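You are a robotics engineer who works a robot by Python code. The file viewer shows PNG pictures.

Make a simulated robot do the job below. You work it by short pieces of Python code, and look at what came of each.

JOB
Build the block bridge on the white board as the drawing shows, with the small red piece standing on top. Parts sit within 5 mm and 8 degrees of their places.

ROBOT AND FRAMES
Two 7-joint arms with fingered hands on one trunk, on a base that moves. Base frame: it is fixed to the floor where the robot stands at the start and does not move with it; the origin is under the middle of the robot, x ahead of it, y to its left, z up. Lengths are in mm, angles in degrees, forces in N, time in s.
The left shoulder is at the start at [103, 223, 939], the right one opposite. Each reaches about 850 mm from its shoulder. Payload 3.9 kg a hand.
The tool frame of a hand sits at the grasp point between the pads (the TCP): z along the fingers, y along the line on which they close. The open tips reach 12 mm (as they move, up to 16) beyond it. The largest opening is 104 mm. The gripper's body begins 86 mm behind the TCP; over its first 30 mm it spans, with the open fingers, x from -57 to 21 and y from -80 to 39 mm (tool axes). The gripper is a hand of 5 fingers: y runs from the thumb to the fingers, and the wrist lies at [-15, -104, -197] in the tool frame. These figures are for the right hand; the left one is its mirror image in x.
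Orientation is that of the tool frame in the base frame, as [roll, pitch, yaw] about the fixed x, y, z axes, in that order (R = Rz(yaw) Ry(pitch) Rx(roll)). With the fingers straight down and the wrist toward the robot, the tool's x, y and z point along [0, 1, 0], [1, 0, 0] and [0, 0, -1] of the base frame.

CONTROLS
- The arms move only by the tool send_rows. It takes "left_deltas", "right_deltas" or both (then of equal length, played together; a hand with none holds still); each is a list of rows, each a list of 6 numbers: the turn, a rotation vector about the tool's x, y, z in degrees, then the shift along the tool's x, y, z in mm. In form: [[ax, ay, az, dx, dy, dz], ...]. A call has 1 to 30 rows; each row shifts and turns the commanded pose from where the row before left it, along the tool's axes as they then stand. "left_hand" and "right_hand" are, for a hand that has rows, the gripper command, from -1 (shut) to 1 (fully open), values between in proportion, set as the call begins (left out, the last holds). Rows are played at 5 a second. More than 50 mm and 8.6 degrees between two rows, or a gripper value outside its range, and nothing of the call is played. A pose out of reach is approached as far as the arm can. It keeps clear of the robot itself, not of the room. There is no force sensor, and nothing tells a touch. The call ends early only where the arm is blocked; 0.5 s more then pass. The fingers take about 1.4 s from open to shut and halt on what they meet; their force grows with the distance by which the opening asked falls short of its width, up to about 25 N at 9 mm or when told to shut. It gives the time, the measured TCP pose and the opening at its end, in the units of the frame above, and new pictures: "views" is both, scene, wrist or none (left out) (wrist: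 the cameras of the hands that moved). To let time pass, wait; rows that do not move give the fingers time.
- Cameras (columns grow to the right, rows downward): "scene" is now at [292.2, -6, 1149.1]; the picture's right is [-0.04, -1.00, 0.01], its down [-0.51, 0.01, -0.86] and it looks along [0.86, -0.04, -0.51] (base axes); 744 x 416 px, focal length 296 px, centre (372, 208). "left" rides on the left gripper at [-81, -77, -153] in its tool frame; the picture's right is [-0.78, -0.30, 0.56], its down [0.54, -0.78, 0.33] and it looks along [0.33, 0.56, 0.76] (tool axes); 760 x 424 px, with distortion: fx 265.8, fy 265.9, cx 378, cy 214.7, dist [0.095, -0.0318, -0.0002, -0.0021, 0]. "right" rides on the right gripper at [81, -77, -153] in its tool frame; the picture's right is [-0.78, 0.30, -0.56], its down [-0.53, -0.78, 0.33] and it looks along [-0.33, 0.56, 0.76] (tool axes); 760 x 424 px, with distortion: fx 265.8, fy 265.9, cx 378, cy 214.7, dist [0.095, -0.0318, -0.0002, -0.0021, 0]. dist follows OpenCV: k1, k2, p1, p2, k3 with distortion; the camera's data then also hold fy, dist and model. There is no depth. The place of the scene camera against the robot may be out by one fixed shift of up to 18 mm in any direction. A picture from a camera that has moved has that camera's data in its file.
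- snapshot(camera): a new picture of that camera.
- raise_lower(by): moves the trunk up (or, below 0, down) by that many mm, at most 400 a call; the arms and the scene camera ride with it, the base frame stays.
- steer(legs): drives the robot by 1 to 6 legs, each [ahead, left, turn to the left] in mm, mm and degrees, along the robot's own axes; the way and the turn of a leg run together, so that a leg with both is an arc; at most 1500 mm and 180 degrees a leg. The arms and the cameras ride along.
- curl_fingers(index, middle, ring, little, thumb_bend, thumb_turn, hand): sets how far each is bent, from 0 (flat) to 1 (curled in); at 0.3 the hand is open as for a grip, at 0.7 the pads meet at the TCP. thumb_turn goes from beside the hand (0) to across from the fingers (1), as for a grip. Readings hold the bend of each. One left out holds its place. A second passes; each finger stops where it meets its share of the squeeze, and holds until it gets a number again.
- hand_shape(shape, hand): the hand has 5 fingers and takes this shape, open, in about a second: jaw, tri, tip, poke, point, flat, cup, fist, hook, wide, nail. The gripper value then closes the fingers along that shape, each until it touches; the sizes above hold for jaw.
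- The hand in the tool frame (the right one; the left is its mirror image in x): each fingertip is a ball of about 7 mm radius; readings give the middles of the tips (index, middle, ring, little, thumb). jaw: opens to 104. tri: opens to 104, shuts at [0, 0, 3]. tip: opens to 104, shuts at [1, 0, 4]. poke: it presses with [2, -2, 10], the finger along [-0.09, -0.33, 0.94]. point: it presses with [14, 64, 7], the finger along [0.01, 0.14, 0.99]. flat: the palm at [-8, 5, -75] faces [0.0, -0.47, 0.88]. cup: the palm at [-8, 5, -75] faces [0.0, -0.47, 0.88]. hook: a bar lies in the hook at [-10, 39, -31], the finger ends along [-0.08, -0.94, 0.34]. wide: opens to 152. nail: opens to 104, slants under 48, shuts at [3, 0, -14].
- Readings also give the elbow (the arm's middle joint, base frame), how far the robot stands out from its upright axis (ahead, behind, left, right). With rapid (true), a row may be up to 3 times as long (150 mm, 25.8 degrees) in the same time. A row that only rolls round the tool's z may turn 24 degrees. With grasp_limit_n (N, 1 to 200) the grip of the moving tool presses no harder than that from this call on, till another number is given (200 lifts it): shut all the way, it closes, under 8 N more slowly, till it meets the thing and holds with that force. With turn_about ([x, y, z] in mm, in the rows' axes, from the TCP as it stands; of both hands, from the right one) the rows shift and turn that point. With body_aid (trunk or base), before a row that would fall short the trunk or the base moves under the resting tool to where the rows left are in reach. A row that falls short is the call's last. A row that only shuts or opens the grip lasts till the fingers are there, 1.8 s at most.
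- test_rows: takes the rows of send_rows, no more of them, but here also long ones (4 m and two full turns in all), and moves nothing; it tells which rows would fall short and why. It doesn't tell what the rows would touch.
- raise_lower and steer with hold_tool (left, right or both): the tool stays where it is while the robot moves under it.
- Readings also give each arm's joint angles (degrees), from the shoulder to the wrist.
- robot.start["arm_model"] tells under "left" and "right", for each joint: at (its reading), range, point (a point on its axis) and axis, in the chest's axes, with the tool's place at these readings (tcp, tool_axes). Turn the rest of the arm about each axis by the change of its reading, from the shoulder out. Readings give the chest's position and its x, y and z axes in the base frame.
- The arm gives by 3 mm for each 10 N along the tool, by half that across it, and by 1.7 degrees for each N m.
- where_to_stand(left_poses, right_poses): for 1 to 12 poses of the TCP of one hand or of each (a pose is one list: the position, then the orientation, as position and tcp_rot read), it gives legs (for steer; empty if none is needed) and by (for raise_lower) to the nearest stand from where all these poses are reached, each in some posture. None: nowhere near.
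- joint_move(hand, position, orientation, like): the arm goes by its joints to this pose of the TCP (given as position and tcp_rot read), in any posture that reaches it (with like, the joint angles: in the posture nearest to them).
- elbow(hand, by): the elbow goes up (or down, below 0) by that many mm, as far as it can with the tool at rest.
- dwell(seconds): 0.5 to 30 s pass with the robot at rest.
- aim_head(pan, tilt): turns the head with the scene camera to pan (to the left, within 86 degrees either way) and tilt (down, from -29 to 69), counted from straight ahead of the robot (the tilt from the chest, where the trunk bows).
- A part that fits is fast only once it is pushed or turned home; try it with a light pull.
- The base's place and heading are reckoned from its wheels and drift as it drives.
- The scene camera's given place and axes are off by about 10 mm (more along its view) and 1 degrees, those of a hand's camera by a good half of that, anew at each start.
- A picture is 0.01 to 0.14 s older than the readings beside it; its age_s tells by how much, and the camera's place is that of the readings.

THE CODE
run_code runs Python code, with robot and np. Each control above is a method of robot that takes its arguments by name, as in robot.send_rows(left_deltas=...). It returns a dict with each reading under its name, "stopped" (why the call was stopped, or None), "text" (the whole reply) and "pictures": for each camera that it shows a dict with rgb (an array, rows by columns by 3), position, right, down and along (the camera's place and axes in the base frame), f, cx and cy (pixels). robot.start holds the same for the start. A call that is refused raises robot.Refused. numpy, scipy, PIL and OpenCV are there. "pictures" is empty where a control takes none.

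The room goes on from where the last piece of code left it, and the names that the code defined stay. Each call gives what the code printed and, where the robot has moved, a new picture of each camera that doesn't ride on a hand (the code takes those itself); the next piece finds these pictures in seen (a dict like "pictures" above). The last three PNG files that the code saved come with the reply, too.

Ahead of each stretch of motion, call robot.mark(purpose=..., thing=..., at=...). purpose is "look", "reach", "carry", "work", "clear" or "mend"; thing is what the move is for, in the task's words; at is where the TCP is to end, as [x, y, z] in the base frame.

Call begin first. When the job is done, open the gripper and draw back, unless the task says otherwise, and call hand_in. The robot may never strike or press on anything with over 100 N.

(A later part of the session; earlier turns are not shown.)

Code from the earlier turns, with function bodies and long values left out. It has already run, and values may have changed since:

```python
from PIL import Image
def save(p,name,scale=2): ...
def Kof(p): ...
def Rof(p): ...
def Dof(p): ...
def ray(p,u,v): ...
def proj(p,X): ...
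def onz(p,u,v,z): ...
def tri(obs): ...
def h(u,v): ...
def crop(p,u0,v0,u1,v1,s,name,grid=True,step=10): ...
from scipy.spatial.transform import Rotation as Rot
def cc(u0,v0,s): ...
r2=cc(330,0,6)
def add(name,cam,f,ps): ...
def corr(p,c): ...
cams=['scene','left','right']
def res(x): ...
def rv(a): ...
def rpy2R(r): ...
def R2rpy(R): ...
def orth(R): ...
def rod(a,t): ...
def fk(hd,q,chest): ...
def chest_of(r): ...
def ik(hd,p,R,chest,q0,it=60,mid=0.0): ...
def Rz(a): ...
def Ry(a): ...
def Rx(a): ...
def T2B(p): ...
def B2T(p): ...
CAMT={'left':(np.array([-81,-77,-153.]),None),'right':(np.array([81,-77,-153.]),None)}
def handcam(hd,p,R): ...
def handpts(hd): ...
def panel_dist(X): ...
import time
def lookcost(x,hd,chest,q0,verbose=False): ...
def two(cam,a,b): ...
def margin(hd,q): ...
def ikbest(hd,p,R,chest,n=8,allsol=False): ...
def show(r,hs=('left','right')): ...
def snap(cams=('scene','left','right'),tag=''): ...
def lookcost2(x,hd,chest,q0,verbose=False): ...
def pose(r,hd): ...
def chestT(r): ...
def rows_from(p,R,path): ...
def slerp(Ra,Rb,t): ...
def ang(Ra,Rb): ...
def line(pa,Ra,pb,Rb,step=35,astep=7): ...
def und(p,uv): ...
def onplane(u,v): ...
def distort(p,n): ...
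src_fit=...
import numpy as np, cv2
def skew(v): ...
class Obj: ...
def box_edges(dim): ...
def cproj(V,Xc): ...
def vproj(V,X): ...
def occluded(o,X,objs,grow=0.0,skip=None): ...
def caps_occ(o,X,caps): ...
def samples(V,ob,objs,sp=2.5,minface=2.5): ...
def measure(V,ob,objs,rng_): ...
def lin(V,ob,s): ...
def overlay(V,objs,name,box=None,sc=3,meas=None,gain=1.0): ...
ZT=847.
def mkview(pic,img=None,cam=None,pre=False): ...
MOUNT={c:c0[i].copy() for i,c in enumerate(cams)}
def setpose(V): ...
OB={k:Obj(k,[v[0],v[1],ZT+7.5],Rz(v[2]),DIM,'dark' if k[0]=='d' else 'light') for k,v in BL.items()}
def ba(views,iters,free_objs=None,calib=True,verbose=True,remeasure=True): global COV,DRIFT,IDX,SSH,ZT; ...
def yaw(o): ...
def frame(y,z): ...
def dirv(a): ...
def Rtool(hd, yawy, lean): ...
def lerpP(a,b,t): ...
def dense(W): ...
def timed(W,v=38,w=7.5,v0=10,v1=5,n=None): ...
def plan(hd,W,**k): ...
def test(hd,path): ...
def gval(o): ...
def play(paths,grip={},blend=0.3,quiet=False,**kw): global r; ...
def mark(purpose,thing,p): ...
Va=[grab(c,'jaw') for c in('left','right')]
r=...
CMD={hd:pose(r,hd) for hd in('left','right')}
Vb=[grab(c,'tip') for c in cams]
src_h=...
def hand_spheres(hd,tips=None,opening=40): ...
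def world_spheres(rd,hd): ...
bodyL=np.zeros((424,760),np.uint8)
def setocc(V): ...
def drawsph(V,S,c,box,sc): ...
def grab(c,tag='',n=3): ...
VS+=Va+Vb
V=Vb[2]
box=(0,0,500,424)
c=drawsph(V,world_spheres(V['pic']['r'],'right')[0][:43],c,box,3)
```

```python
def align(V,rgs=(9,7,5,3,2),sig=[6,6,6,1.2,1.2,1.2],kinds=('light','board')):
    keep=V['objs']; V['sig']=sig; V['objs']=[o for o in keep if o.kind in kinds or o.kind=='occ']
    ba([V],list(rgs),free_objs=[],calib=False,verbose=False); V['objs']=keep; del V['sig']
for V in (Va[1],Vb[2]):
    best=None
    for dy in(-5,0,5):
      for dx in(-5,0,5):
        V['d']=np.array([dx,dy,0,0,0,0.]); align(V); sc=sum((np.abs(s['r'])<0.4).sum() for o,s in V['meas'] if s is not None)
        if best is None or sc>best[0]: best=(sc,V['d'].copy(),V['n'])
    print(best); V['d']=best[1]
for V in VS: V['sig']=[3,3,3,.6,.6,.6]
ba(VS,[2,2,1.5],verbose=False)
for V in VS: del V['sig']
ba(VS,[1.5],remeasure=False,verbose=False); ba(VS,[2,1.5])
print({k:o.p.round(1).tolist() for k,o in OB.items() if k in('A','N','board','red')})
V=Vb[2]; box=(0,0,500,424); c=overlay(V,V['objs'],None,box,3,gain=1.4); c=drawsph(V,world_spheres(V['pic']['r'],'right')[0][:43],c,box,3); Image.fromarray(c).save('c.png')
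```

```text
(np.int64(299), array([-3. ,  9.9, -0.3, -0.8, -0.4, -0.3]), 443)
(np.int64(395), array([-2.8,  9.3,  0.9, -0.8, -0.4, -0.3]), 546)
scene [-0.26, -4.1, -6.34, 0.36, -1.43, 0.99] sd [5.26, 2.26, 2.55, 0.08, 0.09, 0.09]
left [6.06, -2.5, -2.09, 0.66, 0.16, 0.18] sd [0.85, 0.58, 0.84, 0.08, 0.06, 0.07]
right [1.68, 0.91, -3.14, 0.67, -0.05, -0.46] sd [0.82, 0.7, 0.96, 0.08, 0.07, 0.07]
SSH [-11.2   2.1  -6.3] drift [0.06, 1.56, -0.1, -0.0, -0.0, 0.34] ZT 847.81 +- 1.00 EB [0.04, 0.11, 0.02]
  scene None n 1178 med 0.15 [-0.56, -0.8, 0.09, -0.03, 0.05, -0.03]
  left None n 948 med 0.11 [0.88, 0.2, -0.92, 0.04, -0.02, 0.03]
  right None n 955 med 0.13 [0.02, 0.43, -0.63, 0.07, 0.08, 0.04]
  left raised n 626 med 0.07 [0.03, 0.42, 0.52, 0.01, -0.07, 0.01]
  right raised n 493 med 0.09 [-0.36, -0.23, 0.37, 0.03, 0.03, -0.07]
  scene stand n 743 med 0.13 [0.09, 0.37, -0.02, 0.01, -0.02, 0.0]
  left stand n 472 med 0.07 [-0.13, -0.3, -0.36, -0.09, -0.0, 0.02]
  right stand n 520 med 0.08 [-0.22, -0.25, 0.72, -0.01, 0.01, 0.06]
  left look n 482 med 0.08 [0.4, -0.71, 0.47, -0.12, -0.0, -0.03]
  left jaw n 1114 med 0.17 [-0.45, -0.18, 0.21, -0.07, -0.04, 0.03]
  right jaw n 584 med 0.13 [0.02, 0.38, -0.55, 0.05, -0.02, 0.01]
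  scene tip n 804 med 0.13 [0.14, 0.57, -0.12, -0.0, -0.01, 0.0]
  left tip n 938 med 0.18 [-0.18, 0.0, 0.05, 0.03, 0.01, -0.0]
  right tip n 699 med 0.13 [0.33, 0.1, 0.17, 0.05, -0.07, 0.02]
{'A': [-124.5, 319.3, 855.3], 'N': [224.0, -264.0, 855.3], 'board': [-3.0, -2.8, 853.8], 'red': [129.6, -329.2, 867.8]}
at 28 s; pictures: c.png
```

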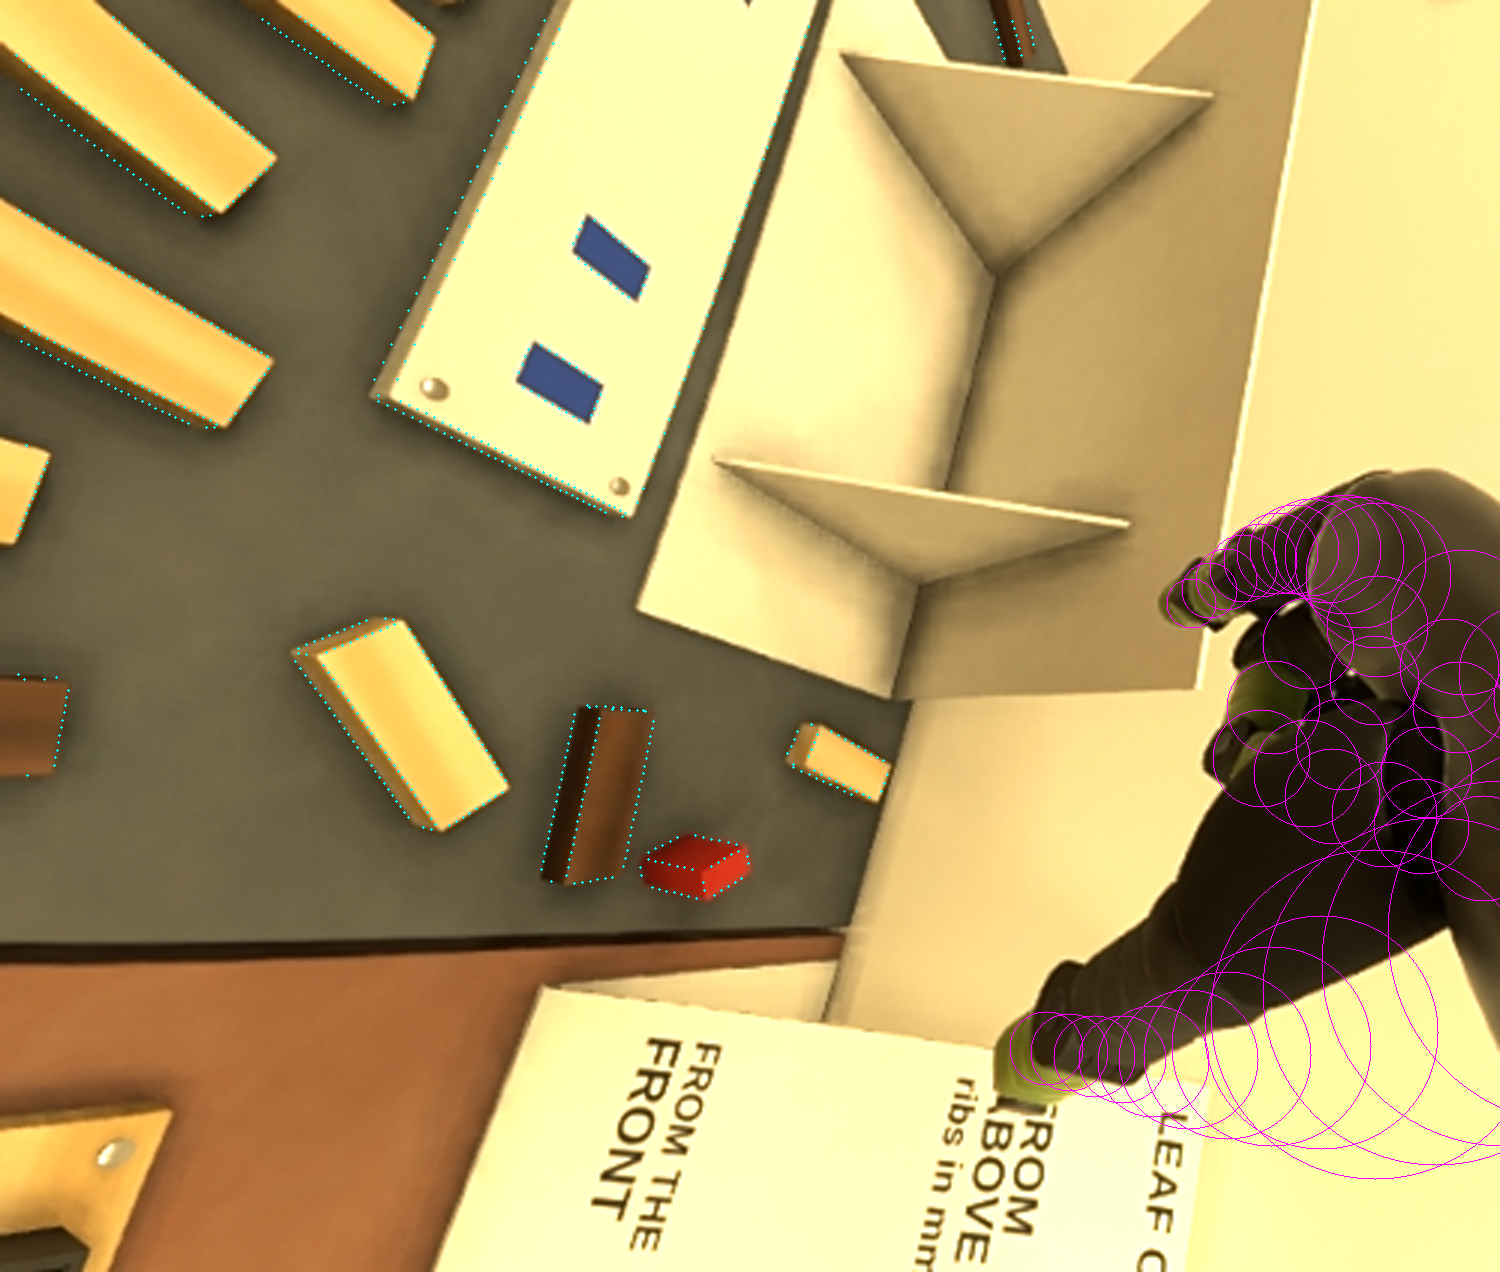

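```python
def vray(V,u,v):
    n=und(V['pic'],[(u,v)])[0]; d=V['R'].T@np.array([n[0],n[1],1]); return V['p'],d/np.linalg.norm(d)
def vtri(ob):
    A=np.zeros((3,3));b=np.zeros(3);rs=[vray(V,*uv) for V,uv in ob]
    for o,d in rs: M=np.eye(3)-np.outer(d,d);A+=M;b+=M@o
    X=np.linalg.solve(A,b); return X,max(np.linalg.norm((np.eye(3)-np.outer(d,d))@(X-o)) for o,d in rs).round(1)
def vonz(V,uv,z):
    o,d=vray(V,*uv); return o+d*(z-o[2])/d[2]
S5,Sb,Lb,Rb=VS[5],Vb[0],Vb[1],Vb[2]
print('TR',vtri([(Sb,h(997,90)),(Rb,h(800,457)),(VS[2],h(893,92)),(Lb,h(467,298))]))
print('TL',vtri([(Sb,h(486,80)),(VS[1],h(695,211)),(VS[7],h(18,133))]))
print('baseFR',vtri([(Sb,h(919,337)),(Rb,h(426,406))]),'BR',vtri([(Sb,h(893,228)),(Rb,h(595,465))]))
print('rib R foot',vtri([(Sb,h(847,328)),(Rb,h(477,306))]),'top',vtri([(Sb,h(877,134)),(Rb,h(752,350))]))
print('rib L foot',vtri([(Sb,h(631,327)),(Rb,h(562,37))]),'top',vtri([(Sb,h(606,129)),(Rb,h(808,63))]))
print('nb BL',vtri([(S5,h(1027,364)),(Rb,h(360,657)),(VS[2],r2(538,962))]),'TL',vtri([(S5,h(1094,101)),(Rb,h(806,724)),(VS[2],r2(998,303))]),'TR',vtri([(S5,h(1474,113)),(VS[2],h(1167,257))]))
print('table back',vonz(Rb,h(567,618),ZT),vonz(Rb,h(606,470),ZT),'front',vonz(Lb,h(1128,470),ZT))
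```

```text
TR (array([ 109.4, -217.3, 1112.5]), np.float64(2.4))
TL (array([  95.8,  202.1, 1114.2]), np.float64(0.2))
baseFR (array([  67.2, -218.5,  850. ]), np.float64(0.7)) BR (array([ 255.8, -212.8,  853.6]), np.float64(0.8))
rib R foot (array([  75.6, -134.4,  852.6]), np.float64(0.2)) top (array([ 135.6, -132.6, 1055.6]), np.float64(0.3))
rib L foot (array([ 69.3, 116.5, 853.4]), np.float64(0.8)) top (array([ 127.3,  119.3, 1056.7]), np.float64(0.1))
nb BL (array([  88. , -383.3,  854.1]), np.float64(2.5)) TL (array([ 238.8, -384.1, 1114.5]), np.float64(0.6)) TR (array([ 233.8, -795.5, 1116.9]), np.float64(0.1))
table back [ 289.8 -364.5  847.8] [ 284.8 -211.9  847.8] front [-209.   357.3  847.8]
at 28 s; pictures: none, as the robot has not moved
```

```python
OB['panel']=Obj('panel',[177,-5,982],Rz(1.9)@Ry(-30),[4,420,302],'occ')
OBST=[OB['panel'],Obj('ribR',[134,-133,945],Ry(16.4),[60,4,212],'occ'),Obj('ribL',[127,118,945],Ry(16.4),[60,4,212],'occ'),
 Obj('plate',[156,-7,849.5],Rz(1.9),[190,420,4],'occ'),Obj('nb',[161,-590,984],Ry(30),[4,412,302],'occ'),Obj('nbrib',[230,-590,900],np.eye(3),[110,270,100],'occ'),
 Obj('nbboard',[-70,-620,865],np.eye(3),[140,400,45],'occ'),Obj('wall',[335,0,1200],np.eye(3),[100,4000,2400],'occ'),Obj('table',[40,-440,ZT-15],np.eye(3),[500,1600,30],'occ')]
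def boxdist(b,X):
    q=np.abs((X-b.p)@b.R)-b.dim/2; return np.linalg.norm(np.maximum(q,0),axis=1)+np.minimum(q.max(1),0)
def boxpts(dim,sp=6):
    P=[]
    for m,d,hl,*_ in box_edges(np.array(dim,float)): P+=[m+d*t for t in np.linspace(-hl,hl,int(2*hl/sp)+2)]
    return np.array(P)
def clear(hd,path,opening,skip=(),held=None,thr=25,other=True):
    S=hand_spheres(hd,None,opening); out={}
    obs=[o for k,o in OB.items() if o.kind!='occ' and k not in skip]+OBST
    od='left' if hd=='right' else 'right'; So=hand_spheres(od,None,40); So=np.c_[CMD[od][0]+So[:,:3]@CMD[od][1].T,So[:,3]]
    full=[]; prev=None
    for a in path:
        if prev is not None: full+=[lerpP(prev,a,.33),lerpP(prev,a,.67)]
        full.append(a); prev=a
    for i,(p,R) in enumerate(full):
        W=p+S[:,:3]@R.T
        for o in obs:
            if boxdist(o,p[None])[0]>330: continue
            d=boxdist(o,W)-S[:,3]; j=d.argmin()
            if d[j]<out.get(o.name,(thr,))[0]: out[o.name]=(round(float(d[j]),1),'row%.1f'%(i/3),'s%d'%j)
            if held is not None:
                X=p+(held[0]+boxpts(held[2])@held[1].T)@R.T; d=boxdist(o,X).min()
                if d<out.get('held-'+o.name,(thr,))[0]: out['held-'+o.name]=(round(float(d),1),'row%.1f'%(i/3))
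        if other:
            d=(np.linalg.norm(W[:,None]-So[None,:,:3],axis=2)-S[:,3:4]-So[None,:,3]).min()
            if d<out.get('otherhand',(50,))[0]: out['otherhand']=(round(float(d),1),'row%.1f'%(i/3))
    return out
PIN={'left':np.array([0,0,7.]),'right':np.array([0,0,7.])}
def grasp_pose(hd,k,yaw_hint,lean,along,hgt=9.7,axis=1):
    o=OB[k]; y=o.R[:,axis].copy(); y[2]=0
    if y@dirv(yaw_hint)<0: y=-y
    yy=np.degrees(np.arctan2(y[1],y[0])); R=Rtool(hd,yy,lean); a=dirv(yy+(90 if hd=='right' else -90))
    G=o.p+a*along; G[2]=ZT+hgt
    return G-R@PIN[hd],R
gp,gR=grasp_pose('left','A',-95,45,19); print(gp)
path=plan('left',[(gp+[0,0,22],gR)]); print(test('left',path),clear('left',path,60))
mark('reach','light block for the left inner foot',gp)
r=play({'left':path},{'left':gval(42)}); print(r['left_fingertips'],r['left_bend'])
V=grab('left','hoverA'); align(V,(4,3,2)); print(V['d']); VS.append(V)
box=(200,60,620,424); c=overlay(V,V['objs'],None,box,3,gain=1.4); c=drawsph(V,world_spheres(V['pic']['r'],'left')[0][[11,24]],c,box,3); Image.fromarray(c).save('a.png')
```

```text
[-148.3  321.8  862.5]
every row is in reach {'C': (13.9, 'row5.0', 's11'), 'A': (22.6, 'row5.0', 's24'), 'table': (24.9, 'row5.0', 's24')}
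left rows 6 at [-149.5  322.1  883.6] err [-1.2  0.4 -0.9] [0.  0.4 0.3] open 41.9 q [87, 101, -122, 124, 138, -22, -141] t 32.1
[[-0.3, 28.4, 3.3], [8.1, -5.0, -47.4], [24.5, -6.3, -55.2], [37.7, -7.4, -62.5], [0.6, -29.7, 2.9]] [0.54, 0.93, 0.95, 0.96, 0.54, 1.0]
[-0.6 -0.4 -0.1  0.  -0.   0.1]
at 32 s; pictures: scene, a.png
```

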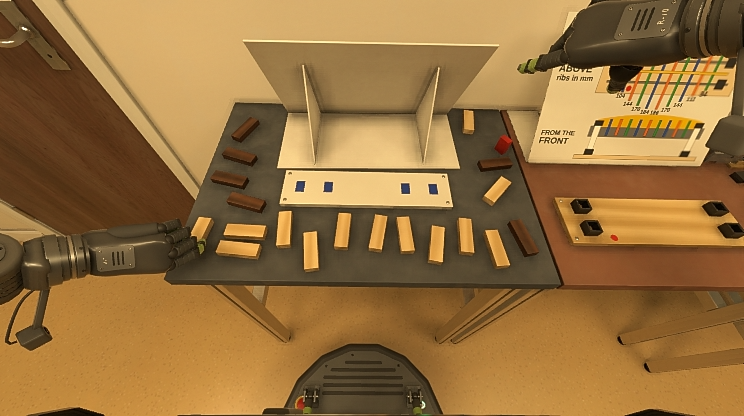

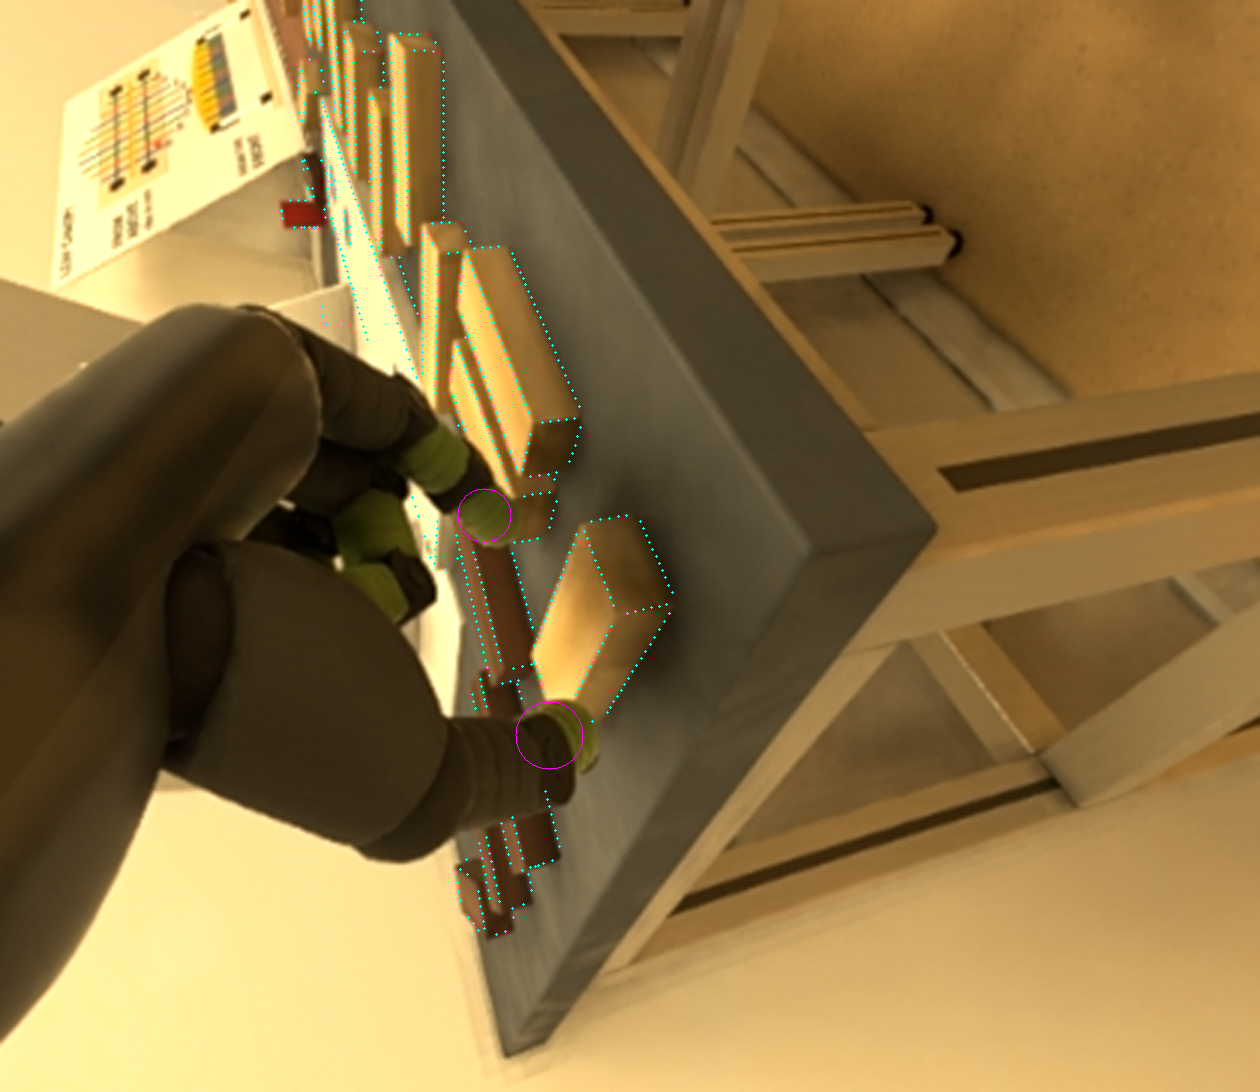

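```python
PIN={'left':np.array([0,-0.5,3.3]),'right':np.array([0,-0.5,3.3])}
gp,gR=grasp_pose('left','A',-95,45,19,10.0)
r=play({'left':plan('left',[(gp,gR)])})
Vg=grab('left','preA'); align(Vg,(3,2)); print(Vg['d'])
r=play({'left':[CMD['left']]},{'left':-1},grasp_limit_n=12); print(r['left_fingertips'],r['left_bend'])
V=grab('left','gripA')
box=(280,150,500,350)
c1=overlay(Vg,Vg['objs'],None,box,4,gain=1.4); c2=overlay(V,V['objs'],None,box,4,gain=1.4); c2=drawsph(V,world_spheres(V['pic']['r'],'left')[0][[11,24]],c2,box,4); Image.fromarray(np.hstack([c1,c2])).save('a.png')
```

```text
left rows 3 at [-147.3  322.   861.1] err [-1.5  1.   1. ] [0.2 0.1 0.2] open 42.1 q [91, 98, -130, 121, 146, -19, -152] t 33.1
[-1.4 -0.6 -0.4 -0.   0.1  0.1]
left rows 1 at [-147.7  321.7  861.3] err [-1.4  0.4  0.9] [ 0.1  0.1 -0.4] open 25.5 q [92, 98, -130, 121, 147, -20, -152] t 34.0
[[0.4, 21.6, 3.8], [8.1, -5.0, -47.4], [24.5, -6.3, -55.2], [37.7, -8.1, -60.8], [1.2, -20.9, 2.5]] [0.58, 0.93, 0.95, 0.96, 0.6, 1.0]
at 34 s; pictures: scene, a.png
```

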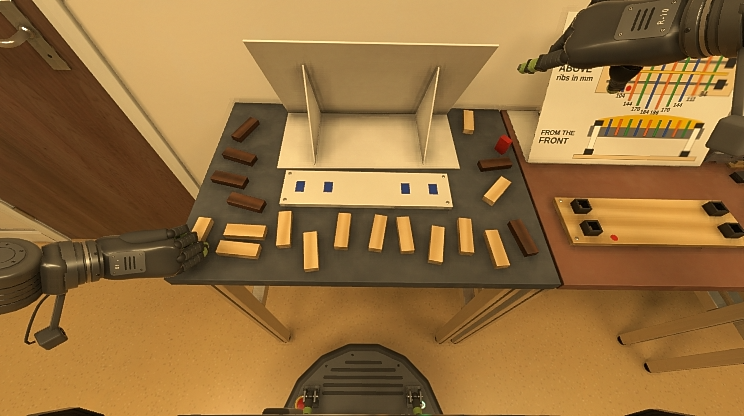

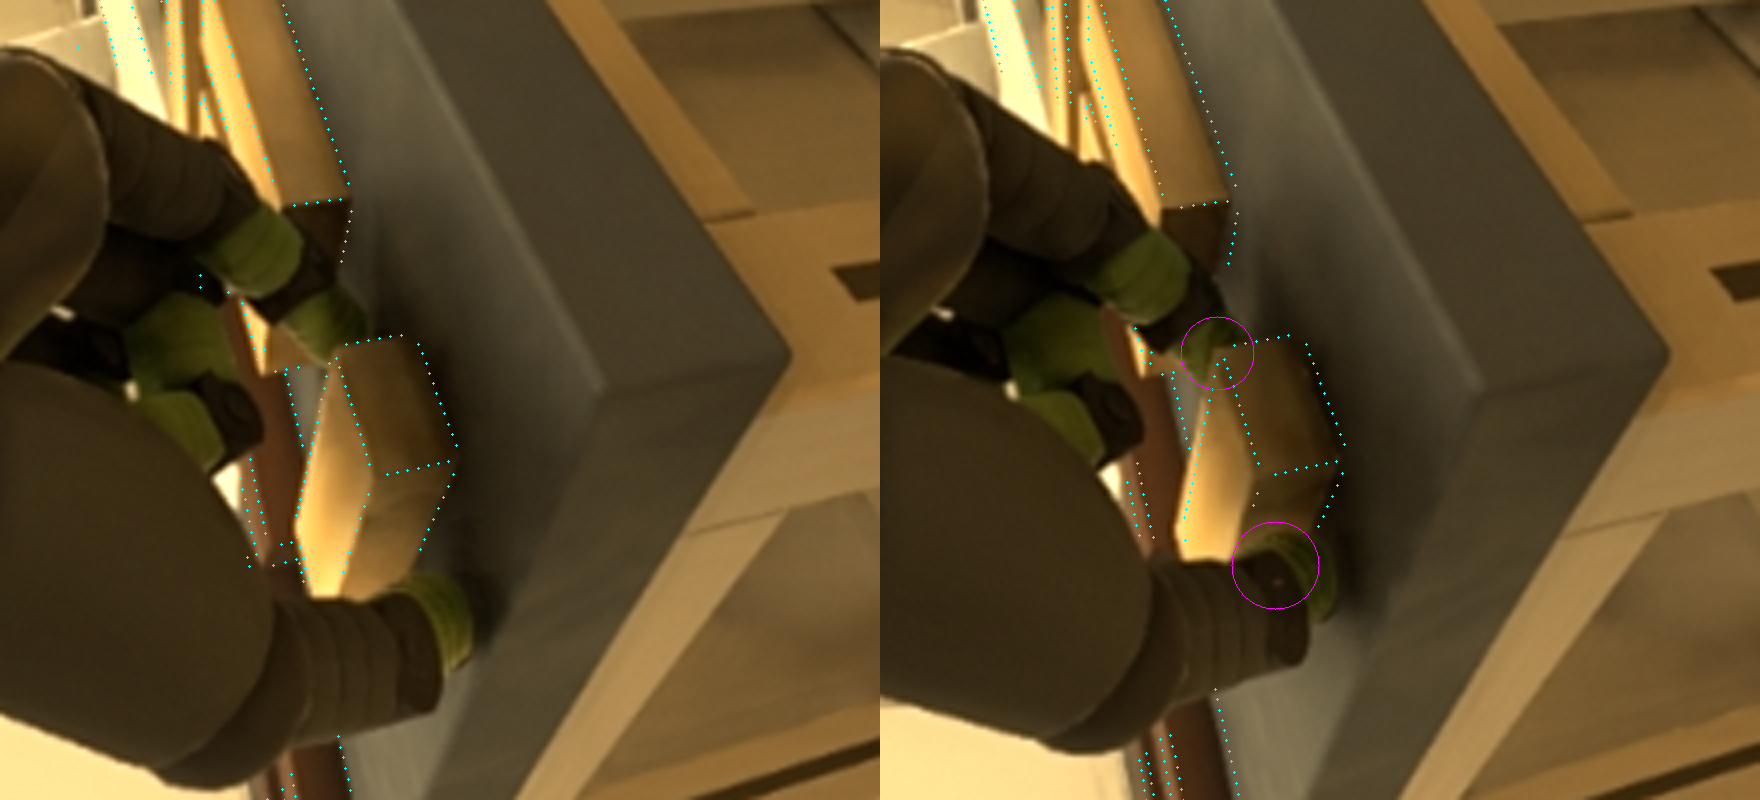

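```python
src_p=r'''
CAMN={}
def update_camn():
    for hd in('left','right'):
        ps=[];Rs=[]
        for V in VS:
            rd=V['pic'].get('r',{})
            if V['cam']==hd and hd+'_position' in rd:
                p,R=pose(rd,hd); ps.append(R.T@(V['p0']-p)); Rs.append(V['R0']@R)
        ps+=[np.array([-81 if hd=='left' else 81,-77,-153.])]*3; Rs.append(CAMT[hd][1])
        CAMN[hd]=(np.mean(ps,0),orth(np.mean(Rs,0)))
def vtool(V):
    hd=V['cam']; pc,Rc=CAMN[hd]; m=MOUNT[hd]; pc=pc+Rc.T@m[:3]; Rc=rv(np.radians(m[3:]))@Rc
    R=V['R'].T@Rc; return V['p']-R@pc,R
HELD={}
import itertools
SYM=[np.diag(s) for s in([1,1,1],[1,-1,-1],[-1,1,-1],[-1,-1,1])]
def setheld(V,hd,ob):
    p,R=vtool(V); HELD[hd]=(R.T@(ob.p-p),R.T@ob.R,ob.dim,ob.name,ob.kind)
def heldobj(hd,p,R):
    H=HELD[hd]; return Obj(H[3],p+R@H[0],R@H[1],H[2],H[4])
def target(kind,y,z):
    B=OB['board']; c=B.p+B.R@np.array([0,y,6+z])
    Rl={'flat':frame([1,0,0],[0,0,1]),'up':np.c_[[0,0,1.],[1,0,0],[0,1,0]],'red':frame([1,0,0],[0,0,1])}[kind]
    return c,B.R@Rl
def place_pose(hd,tgt,Rnom):
    H=HELD[hd]; Rs=[tgt[1]@s@H[1].T for s in SYM]; R=min(Rs,key=lambda a:ang(a,Rnom)); return tgt[0]-R@H[0],R
def err_to(ob,tgt):
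    Rt=min([tgt[1]@s for s in SYM],key=lambda a:ang(a,ob.R)); B=OB['board'].R
    return B.T@(ob.p-tgt[0]),np.degrees(B.T@Rot.from_matrix(ob.R@Rt.T).as_rotvec())
def look_held(hd,tag,scene=True,rgs=(5,4,3,2,1.5),sp=3,sr=4,name='a.png',ob=None):
    V=grab(hd,tag); k=HELD[hd][3]; Vs=[V]+([grab('scene',tag)] if scene else [])
    for W in Vs:
        W['objs']=[o for kk,o in OB.items() if kk!=k]; oc=heldobj(hd,*vtool(V)); oc.kind='occ'; oc.dim=oc.dim+3; W['objs'].append(oc)
        align(W,(4,3,2),sig=[1.5,1.5,1.5,.3,.3,.3]); W['objs'].pop()
    o=heldobj(hd,*vtool(V)) if ob is None else ob; o.prior=(o.p.copy(),o.R.copy(),sp,sr)
    for W in Vs: W['objs'].append(o)
    old=HELD[hd]
    ba([V],list(rgs),free_objs=[o],calib=False,verbose=False); ba(Vs,[2,1.5],free_objs=[o],calib=False,verbose=False)
    setheld(V,hd,o); new=HELD[hd]
    print('in hand',new[0],'change',new[0]-old[0],np.degrees(Rot.from_matrix(new[1]@old[1].T).as_rotvec()),'sd',o.sd.round(1).tolist(),'d',[W['d'].round(1).tolist() for W in Vs],'n',[len(s['r']) if s else 0 for W in Vs for oo,s in W['meas'] if oo is o])
    showobj(Vs,o,name); VS2.extend(Vs); return o,Vs
def showobj(Vs,o,name,gain=1.5):
    cs=[]
    for W in Vs:
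        u,v=vproj(W,o.p)[0]; hw,sc=(110,4) if W['cam']!='scene' else (55,8)
        u=np.clip(u,hw,W['img'].shape[1]-hw); v=np.clip(v,hw,W['img'].shape[0]-hw)
        c=overlay(W,W['objs'],None,(int(u)-hw,int(v)-hw,int(u)+hw,int(v)+hw),sc,gain=gain if W['cam']!='scene' else 1.15); cs.append(c)
    Image.fromarray(np.hstack(cs)).save(name)
'''
exec(src_p); VS2=[]; update_camn(); print(CAMN)
setheld(Vg,'left',OB['A']); print(HELD['left'][0])
o,Vs=look_held('left','gripA',scene=False)
tg=target('up',83.5,37.5); pp,pR=place_pose('left',tg,Rtool('left',0,-45)); print(pp,R2rpy(pR),R2rpy(Rtool('left',0,-45)))
p0,R0_=CMD['left']
W=[(p0+[0,0,45],R0_),([-80,220,975],Rtool('left',-45,-10)),(pp+[0,8,55],pR),(pp+[0,0,8],pR)]
path=plan('left',W); print(len(path),test('left',path),clear('left',path,28,skip=('A',),held=HELD['left']))
```

```text
{'left': (array([ -81.2,  -77.3, -152.8]), array([[-0.8, -0.3,  0.6],
       [ 0.5, -0.8,  0.3],
       [ 0.3,  0.6,  0.8]])), 'right': (array([  81.5,  -77.1, -152.7]), array([[-0.8,  0.3, -0.6],
       [-0.5, -0.8,  0.3],
       [-0.3,  0.6,  0.8]]))}
[12.3  1.3 19. ]
in hand [12.7  0.9 19.4] change [ 0.4 -0.4  0.4] [ 0.3 -0.1 -0.8] sd [1.5, 1.1, 0.5, 0.9, 0.4, 0.9] d [[0.2, -0.3, -1.1, 0.1, 0.1, 0.1]] n [48]
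[ -4.2  85.6 920. ] [179.3  45.1  89.2] [180.  45.  90.]
24 every row is in reach {'C': (15.2, 'row0.0', 's9'), 'table': (11.9, 'row0.0', 's24'), 'held-table': (11.2, 'row0.0'), 'held-board': (8.0, 'row23.0')}
at 34 s; pictures: scene, a.png
```

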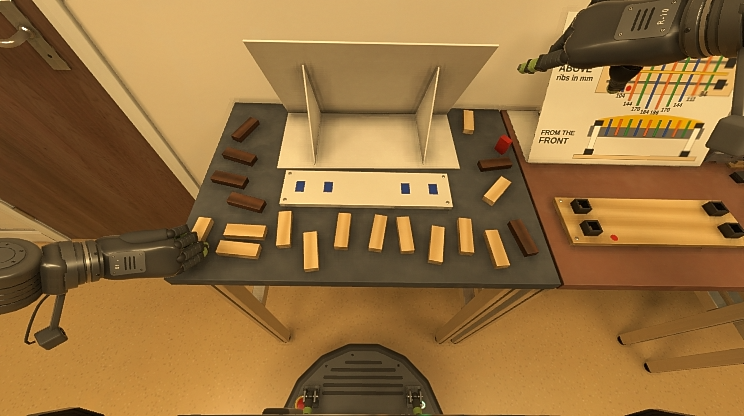

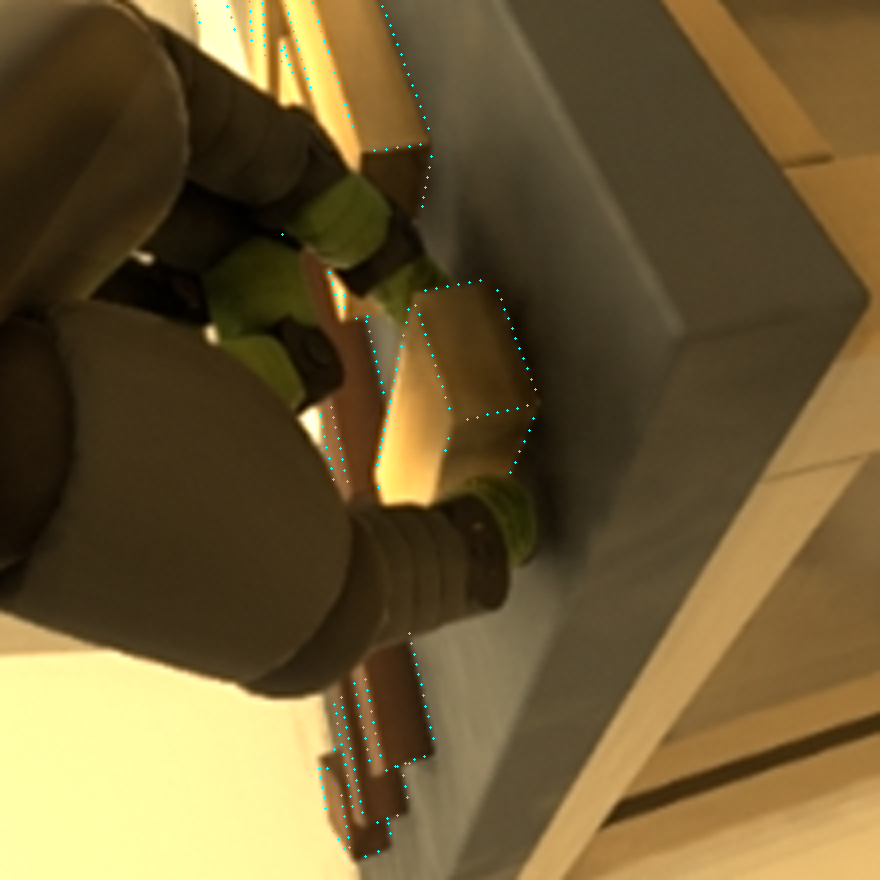

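```python
mark('carry','light block as the left inner foot',pp)
r=play({'left':path}); print(r['left_fingertips'][0],r['left_fingertips'][4])
del OB['A']
o,Vs=look_held('left','hoverP1'); print('err',*err_to(o,tg))
```

```text
left rows 24 at [ -5.   85.9 925.8] err [-0.7  0.3 -2.2] [ 0.2 -0.3 -0.4] open 19.8 q [64, 57, -84, 115, 42, -29, 91] t 39.8
[0.8, 17.9, 4.0] [-0.2, -17.3, 3.0]
in hand [11.3  0.1 20.9] change [-1.4 -0.8  1.5] [ 0.3 -4.5  0.4] sd [0.6, 0.3, 0.7, 0.3, 0.6, 0.6] d [[0.2, -0.9, -2.5, 0.1, 0.1, -0.1], [0.1, 0.4, -0.2, 0.0, -0.0, 0.0]] n [52, 27]
err [ 0.6 -1.1  4.1] [-4.2 -0.3 -0.8]
at 40 s; pictures: scene, a.png
```

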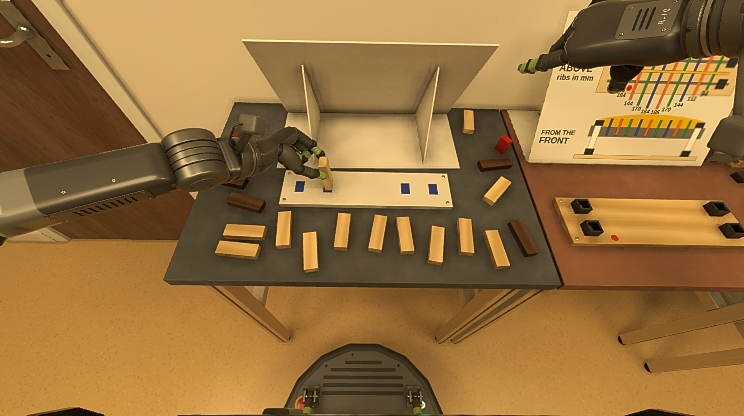

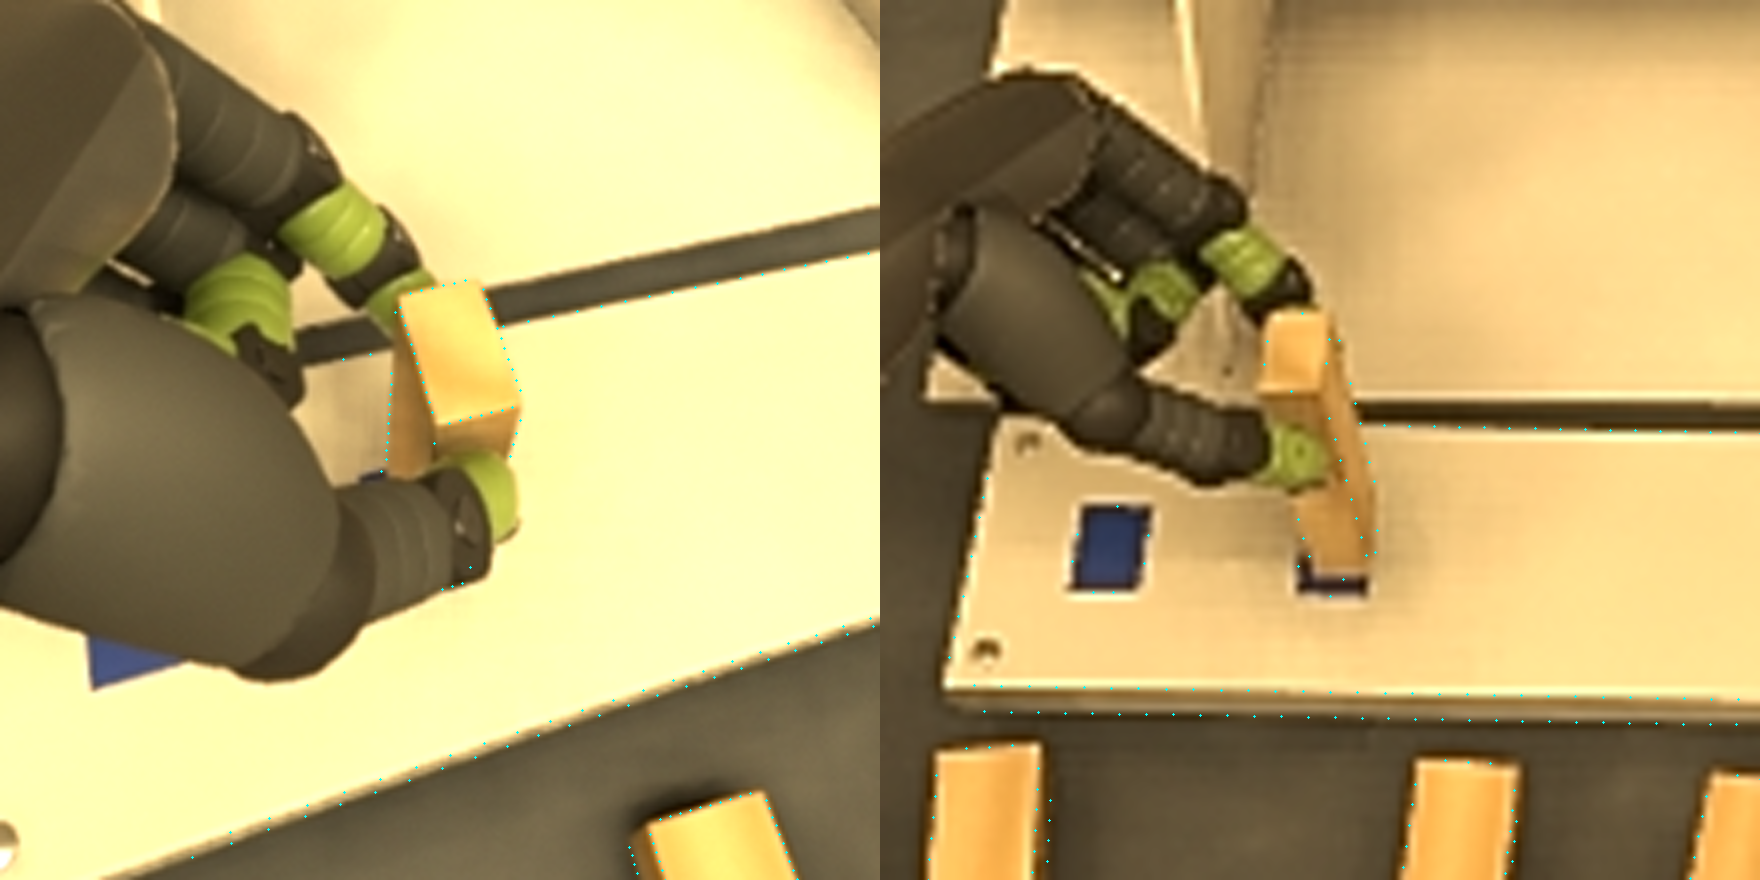

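```python
src_fit=src_fit.replace("    if not ok.any(): return None\n    s['m']=","""    if ob.kind in('light','dark','red'):
        def rat(px):
            j=np.clip(i+int(px*4),0,len(off)-1); c_=prof[k,j]; return c_[:,0]/(c_[:,1]+1)
        th=RTH[V['cam']]*(1 if ob.kind=='light' else 1.12)
        ok&=(rat(-1.5)>th)&((s['ty']!=1)|(rat(1.5)>th))
    if not ok.any(): return None
    s['m']=""").replace("1,(0,255,255),-1)","1,(0,60,255) if ob.kind in('light','board') else (0,255,255),-1)")
exec(src_fit)
for V in [Vs[0],Vs[1],Vb[2]]:
    out={}
    for nm,X in[('top',o.p+[0,0,37.5]),('board',OB['board'].p+[20,-30,6]),('H',OB['H'].p+[0,0,7]),('F',OB['F'].p+[20,0,7]),('M',OB['M'].p+[0,0,7]),('d5',OB['d5'].p+[0,0,7]),('table',[-60,0,ZT]),('table2',[40,-250,ZT])]:
        u,v=vproj(V,X)[0].astype(int)
        if 0<u<740 and 0<v<415: c=V['img'][v,u]; out[nm]=(c.astype(int).tolist(),round(float(c[0]/c[1]),2))
    c=V['img'][290,320 if V['cam']=='left' else 440]; print(V['cam'],out,'hand',c)
```

```text
left {'top': ([208, 162, 83], 1.28), 'board': ([210, 182, 123], 1.15), 'H': ([216, 166, 87], 1.3), 'F': ([213, 163, 84], 1.31), 'M': ([214, 163, 82], 1.31), 'd5': ([76, 48, 24], 1.59), 'table': ([72, 64, 45], 1.13), 'table2': ([81, 72, 52], 1.13)} hand [74.  65.3 44.7]
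scene {'top': ([230, 171, 85], 1.34), 'board': ([235, 196, 127], 1.2), 'H': ([232, 171, 84], 1.36), 'F': ([239, 175, 86], 1.37), 'M': ([236, 173, 84], 1.36), 'd5': ([75, 43, 18], 1.76), 'table': ([79, 66, 44], 1.2), 'table2': ([87, 74, 51], 1.17)} hand [115.3  77.3  33. ]
right {'board': ([214, 188, 126], 1.14), 'M': ([206, 157, 75], 1.31), 'd5': ([73, 45, 20], 1.62), 'table2': ([78, 70, 50], 1.11)} hand [22.  16.3  7.7]
at 40 s; pictures: none, as the robot has not moved
```

```python
RTH={'left':1.215,'right':1.21,'scene':1.275}
def setocc(V):
    rd=V['pic']['r']; C=[]
    for hd in('left','right'):
        W,F=world_spheres(rd,hd)
        if hd==V['cam']: W=W[:43]; C.append(W)
        else: W[25:,3]+=2; C+= [W,F]
    V['caps']=np.vstack(C)
    V['mask']=None if V['cam']=='scene' else (bodyL if V['cam']=='left' else bodyL[:,::-1])
for V in VS2: setocc(V)
VS.append(Vg); VS+=Vs
t0=time.time(); ba(VS,[2,1.5],verbose=8); print(time.time()-t0)
print({k:oo.p.round(1).tolist() for k,oo in OB.items() if k in('N','board','red')})
print('err',*err_to(o,target('up',83.5,37.5)),o.sd)
showobj(Vs,o,'a.png',gain=1.15)
```

```text
scene [-0.57, -3.83, -6.09, 0.34, -1.42, 0.98] sd [5.25, 2.13, 2.37, 0.07, 0.08, 0.08]
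left [5.5, -2.36, -2.44, 0.67, 0.17, 0.18] sd [0.51, 0.42, 0.69, 0.06, 0.05, 0.05]
right [2.23, 0.43, -3.65, 0.67, -0.05, -0.46] sd [0.66, 0.64, 0.73, 0.08, 0.07, 0.07]
SSH [-11.3   2.4  -5.1] drift [-0.22, 1.83, -0.02, -0.0, -0.0, 0.33] ZT 848.74 +- 0.65 EB [0.04, 0.12, 0.02]
  right jaw n 583 med 0.13 [0.16, 0.47, -0.45, 0.05, -0.06, 0.0]
  scene tip n 799 med 0.13 [0.1, 0.5, -0.06, -0.0, -0.01, 0.0]
  left tip n 929 med 0.18 [-0.18, 0.37, 0.28, 0.04, 0.0, 0.0]
  right tip n 699 med 0.13 [0.51, 0.21, 0.28, 0.05, -0.11, 0.01]
  left hoverA n 648 med 0.19 [0.04, -0.07, -0.01, -0.01, 0.01, -0.01]
  left preA n 428 med 0.21 [-0.64, -0.31, -0.42, -0.03, 0.01, 0.02]
  left hoverP1 n 1264 med 0.13 [0.26, -0.99, -1.62, 0.06, 0.06, -0.07]
  scene hoverP1 n 670 med 0.14 [0.08, 0.32, -0.11, 0.01, -0.01, 0.01]
5.435197830200195
{'N': [224.1, -263.5, 856.2], 'board': [-3.0, -2.2, 854.7], 'red': [129.7, -328.6, 868.7]}
err [ 0.6 -1.1  4.1] [-4.1 -0.3 -0.8] [0.7 0.5 1.  0.3 0.6 0.7]
at 40 s; pictures: a.png
```

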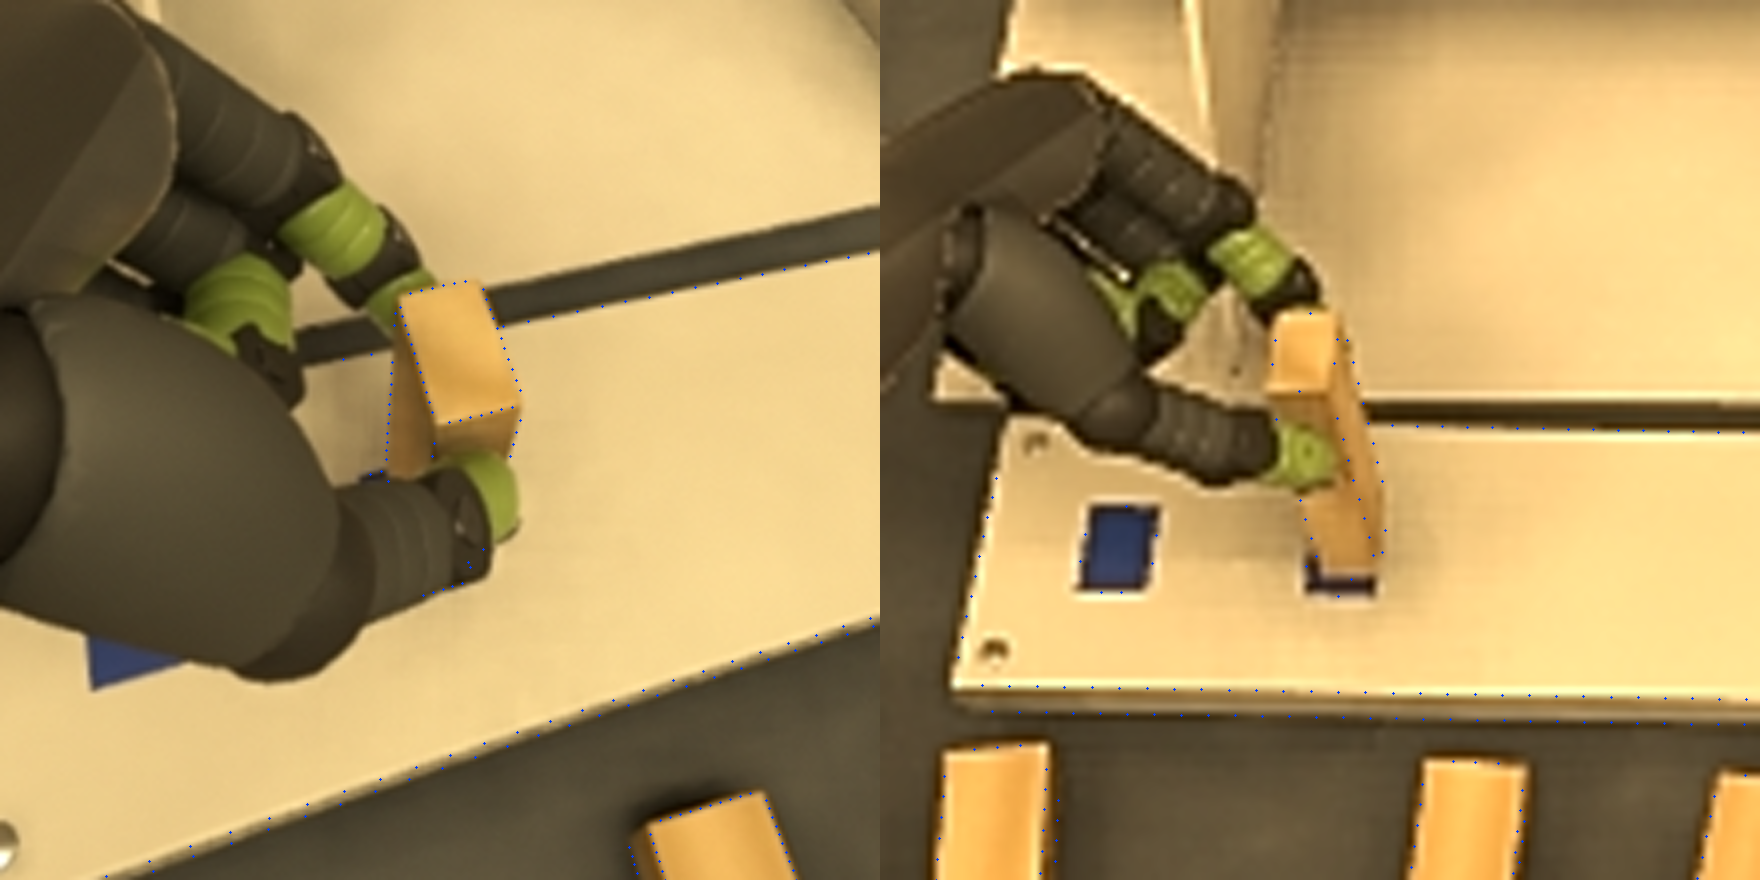

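```python
def corr_pose(hd,o,tg,dz=0,Vh=None):
    Rt=min([tg[1]@s for s in SYM],key=lambda a:ang(a,o.R)); dR=Rt@o.R.T
    p,R=CMD[hd]; H=HELD[hd]; c=p+R@H[0]          # block centre as the commanded pose carries it
    return c+(tg[0]+[0,0,dz]-o.p)+dR@(p-c),dR@R
def setdown(hd,o,tg,dz=0.0,mid=2.0):
    a=corr_pose(hd,o,tg,dz); b=corr_pose(hd,o,tg,dz+mid)
    hgt=o.p[2]-tg[0][2]-dz; n=max(1,int(np.ceil(max(np.linalg.norm(b[0]-CMD[hd][0])/4,ang(b[1],CMD[hd][1])/3))))
    path=[lerpP(CMD[hd],b,(i+1)/n) for i in range(n)]+[a] if hgt>mid+0.5 else [a]
    return play({hd:path},blend=0)
tg=target('up',83.5,37.5)
r=setdown('left',o,tg,0.0)
o,Vs=look_held('left','downP1'); print('err',*err_to(o,tg))
```

```text
left rows 3 at [ -4.4  85.9 922.6] err [ 0.6  0.8 -1.1] [ 0.  -0.1 -0. ] open 19.8 q [66, 55, -85, 116, 40, -34, 93] t 40.7
in hand [11.4 -2.9 18.9] change [ 0.1 -3.1 -2. ] [ 2.4  0.5 -2.3] sd [0.4, 0.2, 0.9, 0.3, 0.2, 0.6] d [[0.5, -0.2, -0.2, 0.1, 0.1, -0.0], [0.0, 0.4, -0.1, 0.0, -0.0, 0.0]] n [62, 11]
err [-2.8  0.8  1.4] [0.3 3.3 0.4]
at 41 s; pictures: scene, a.png
```

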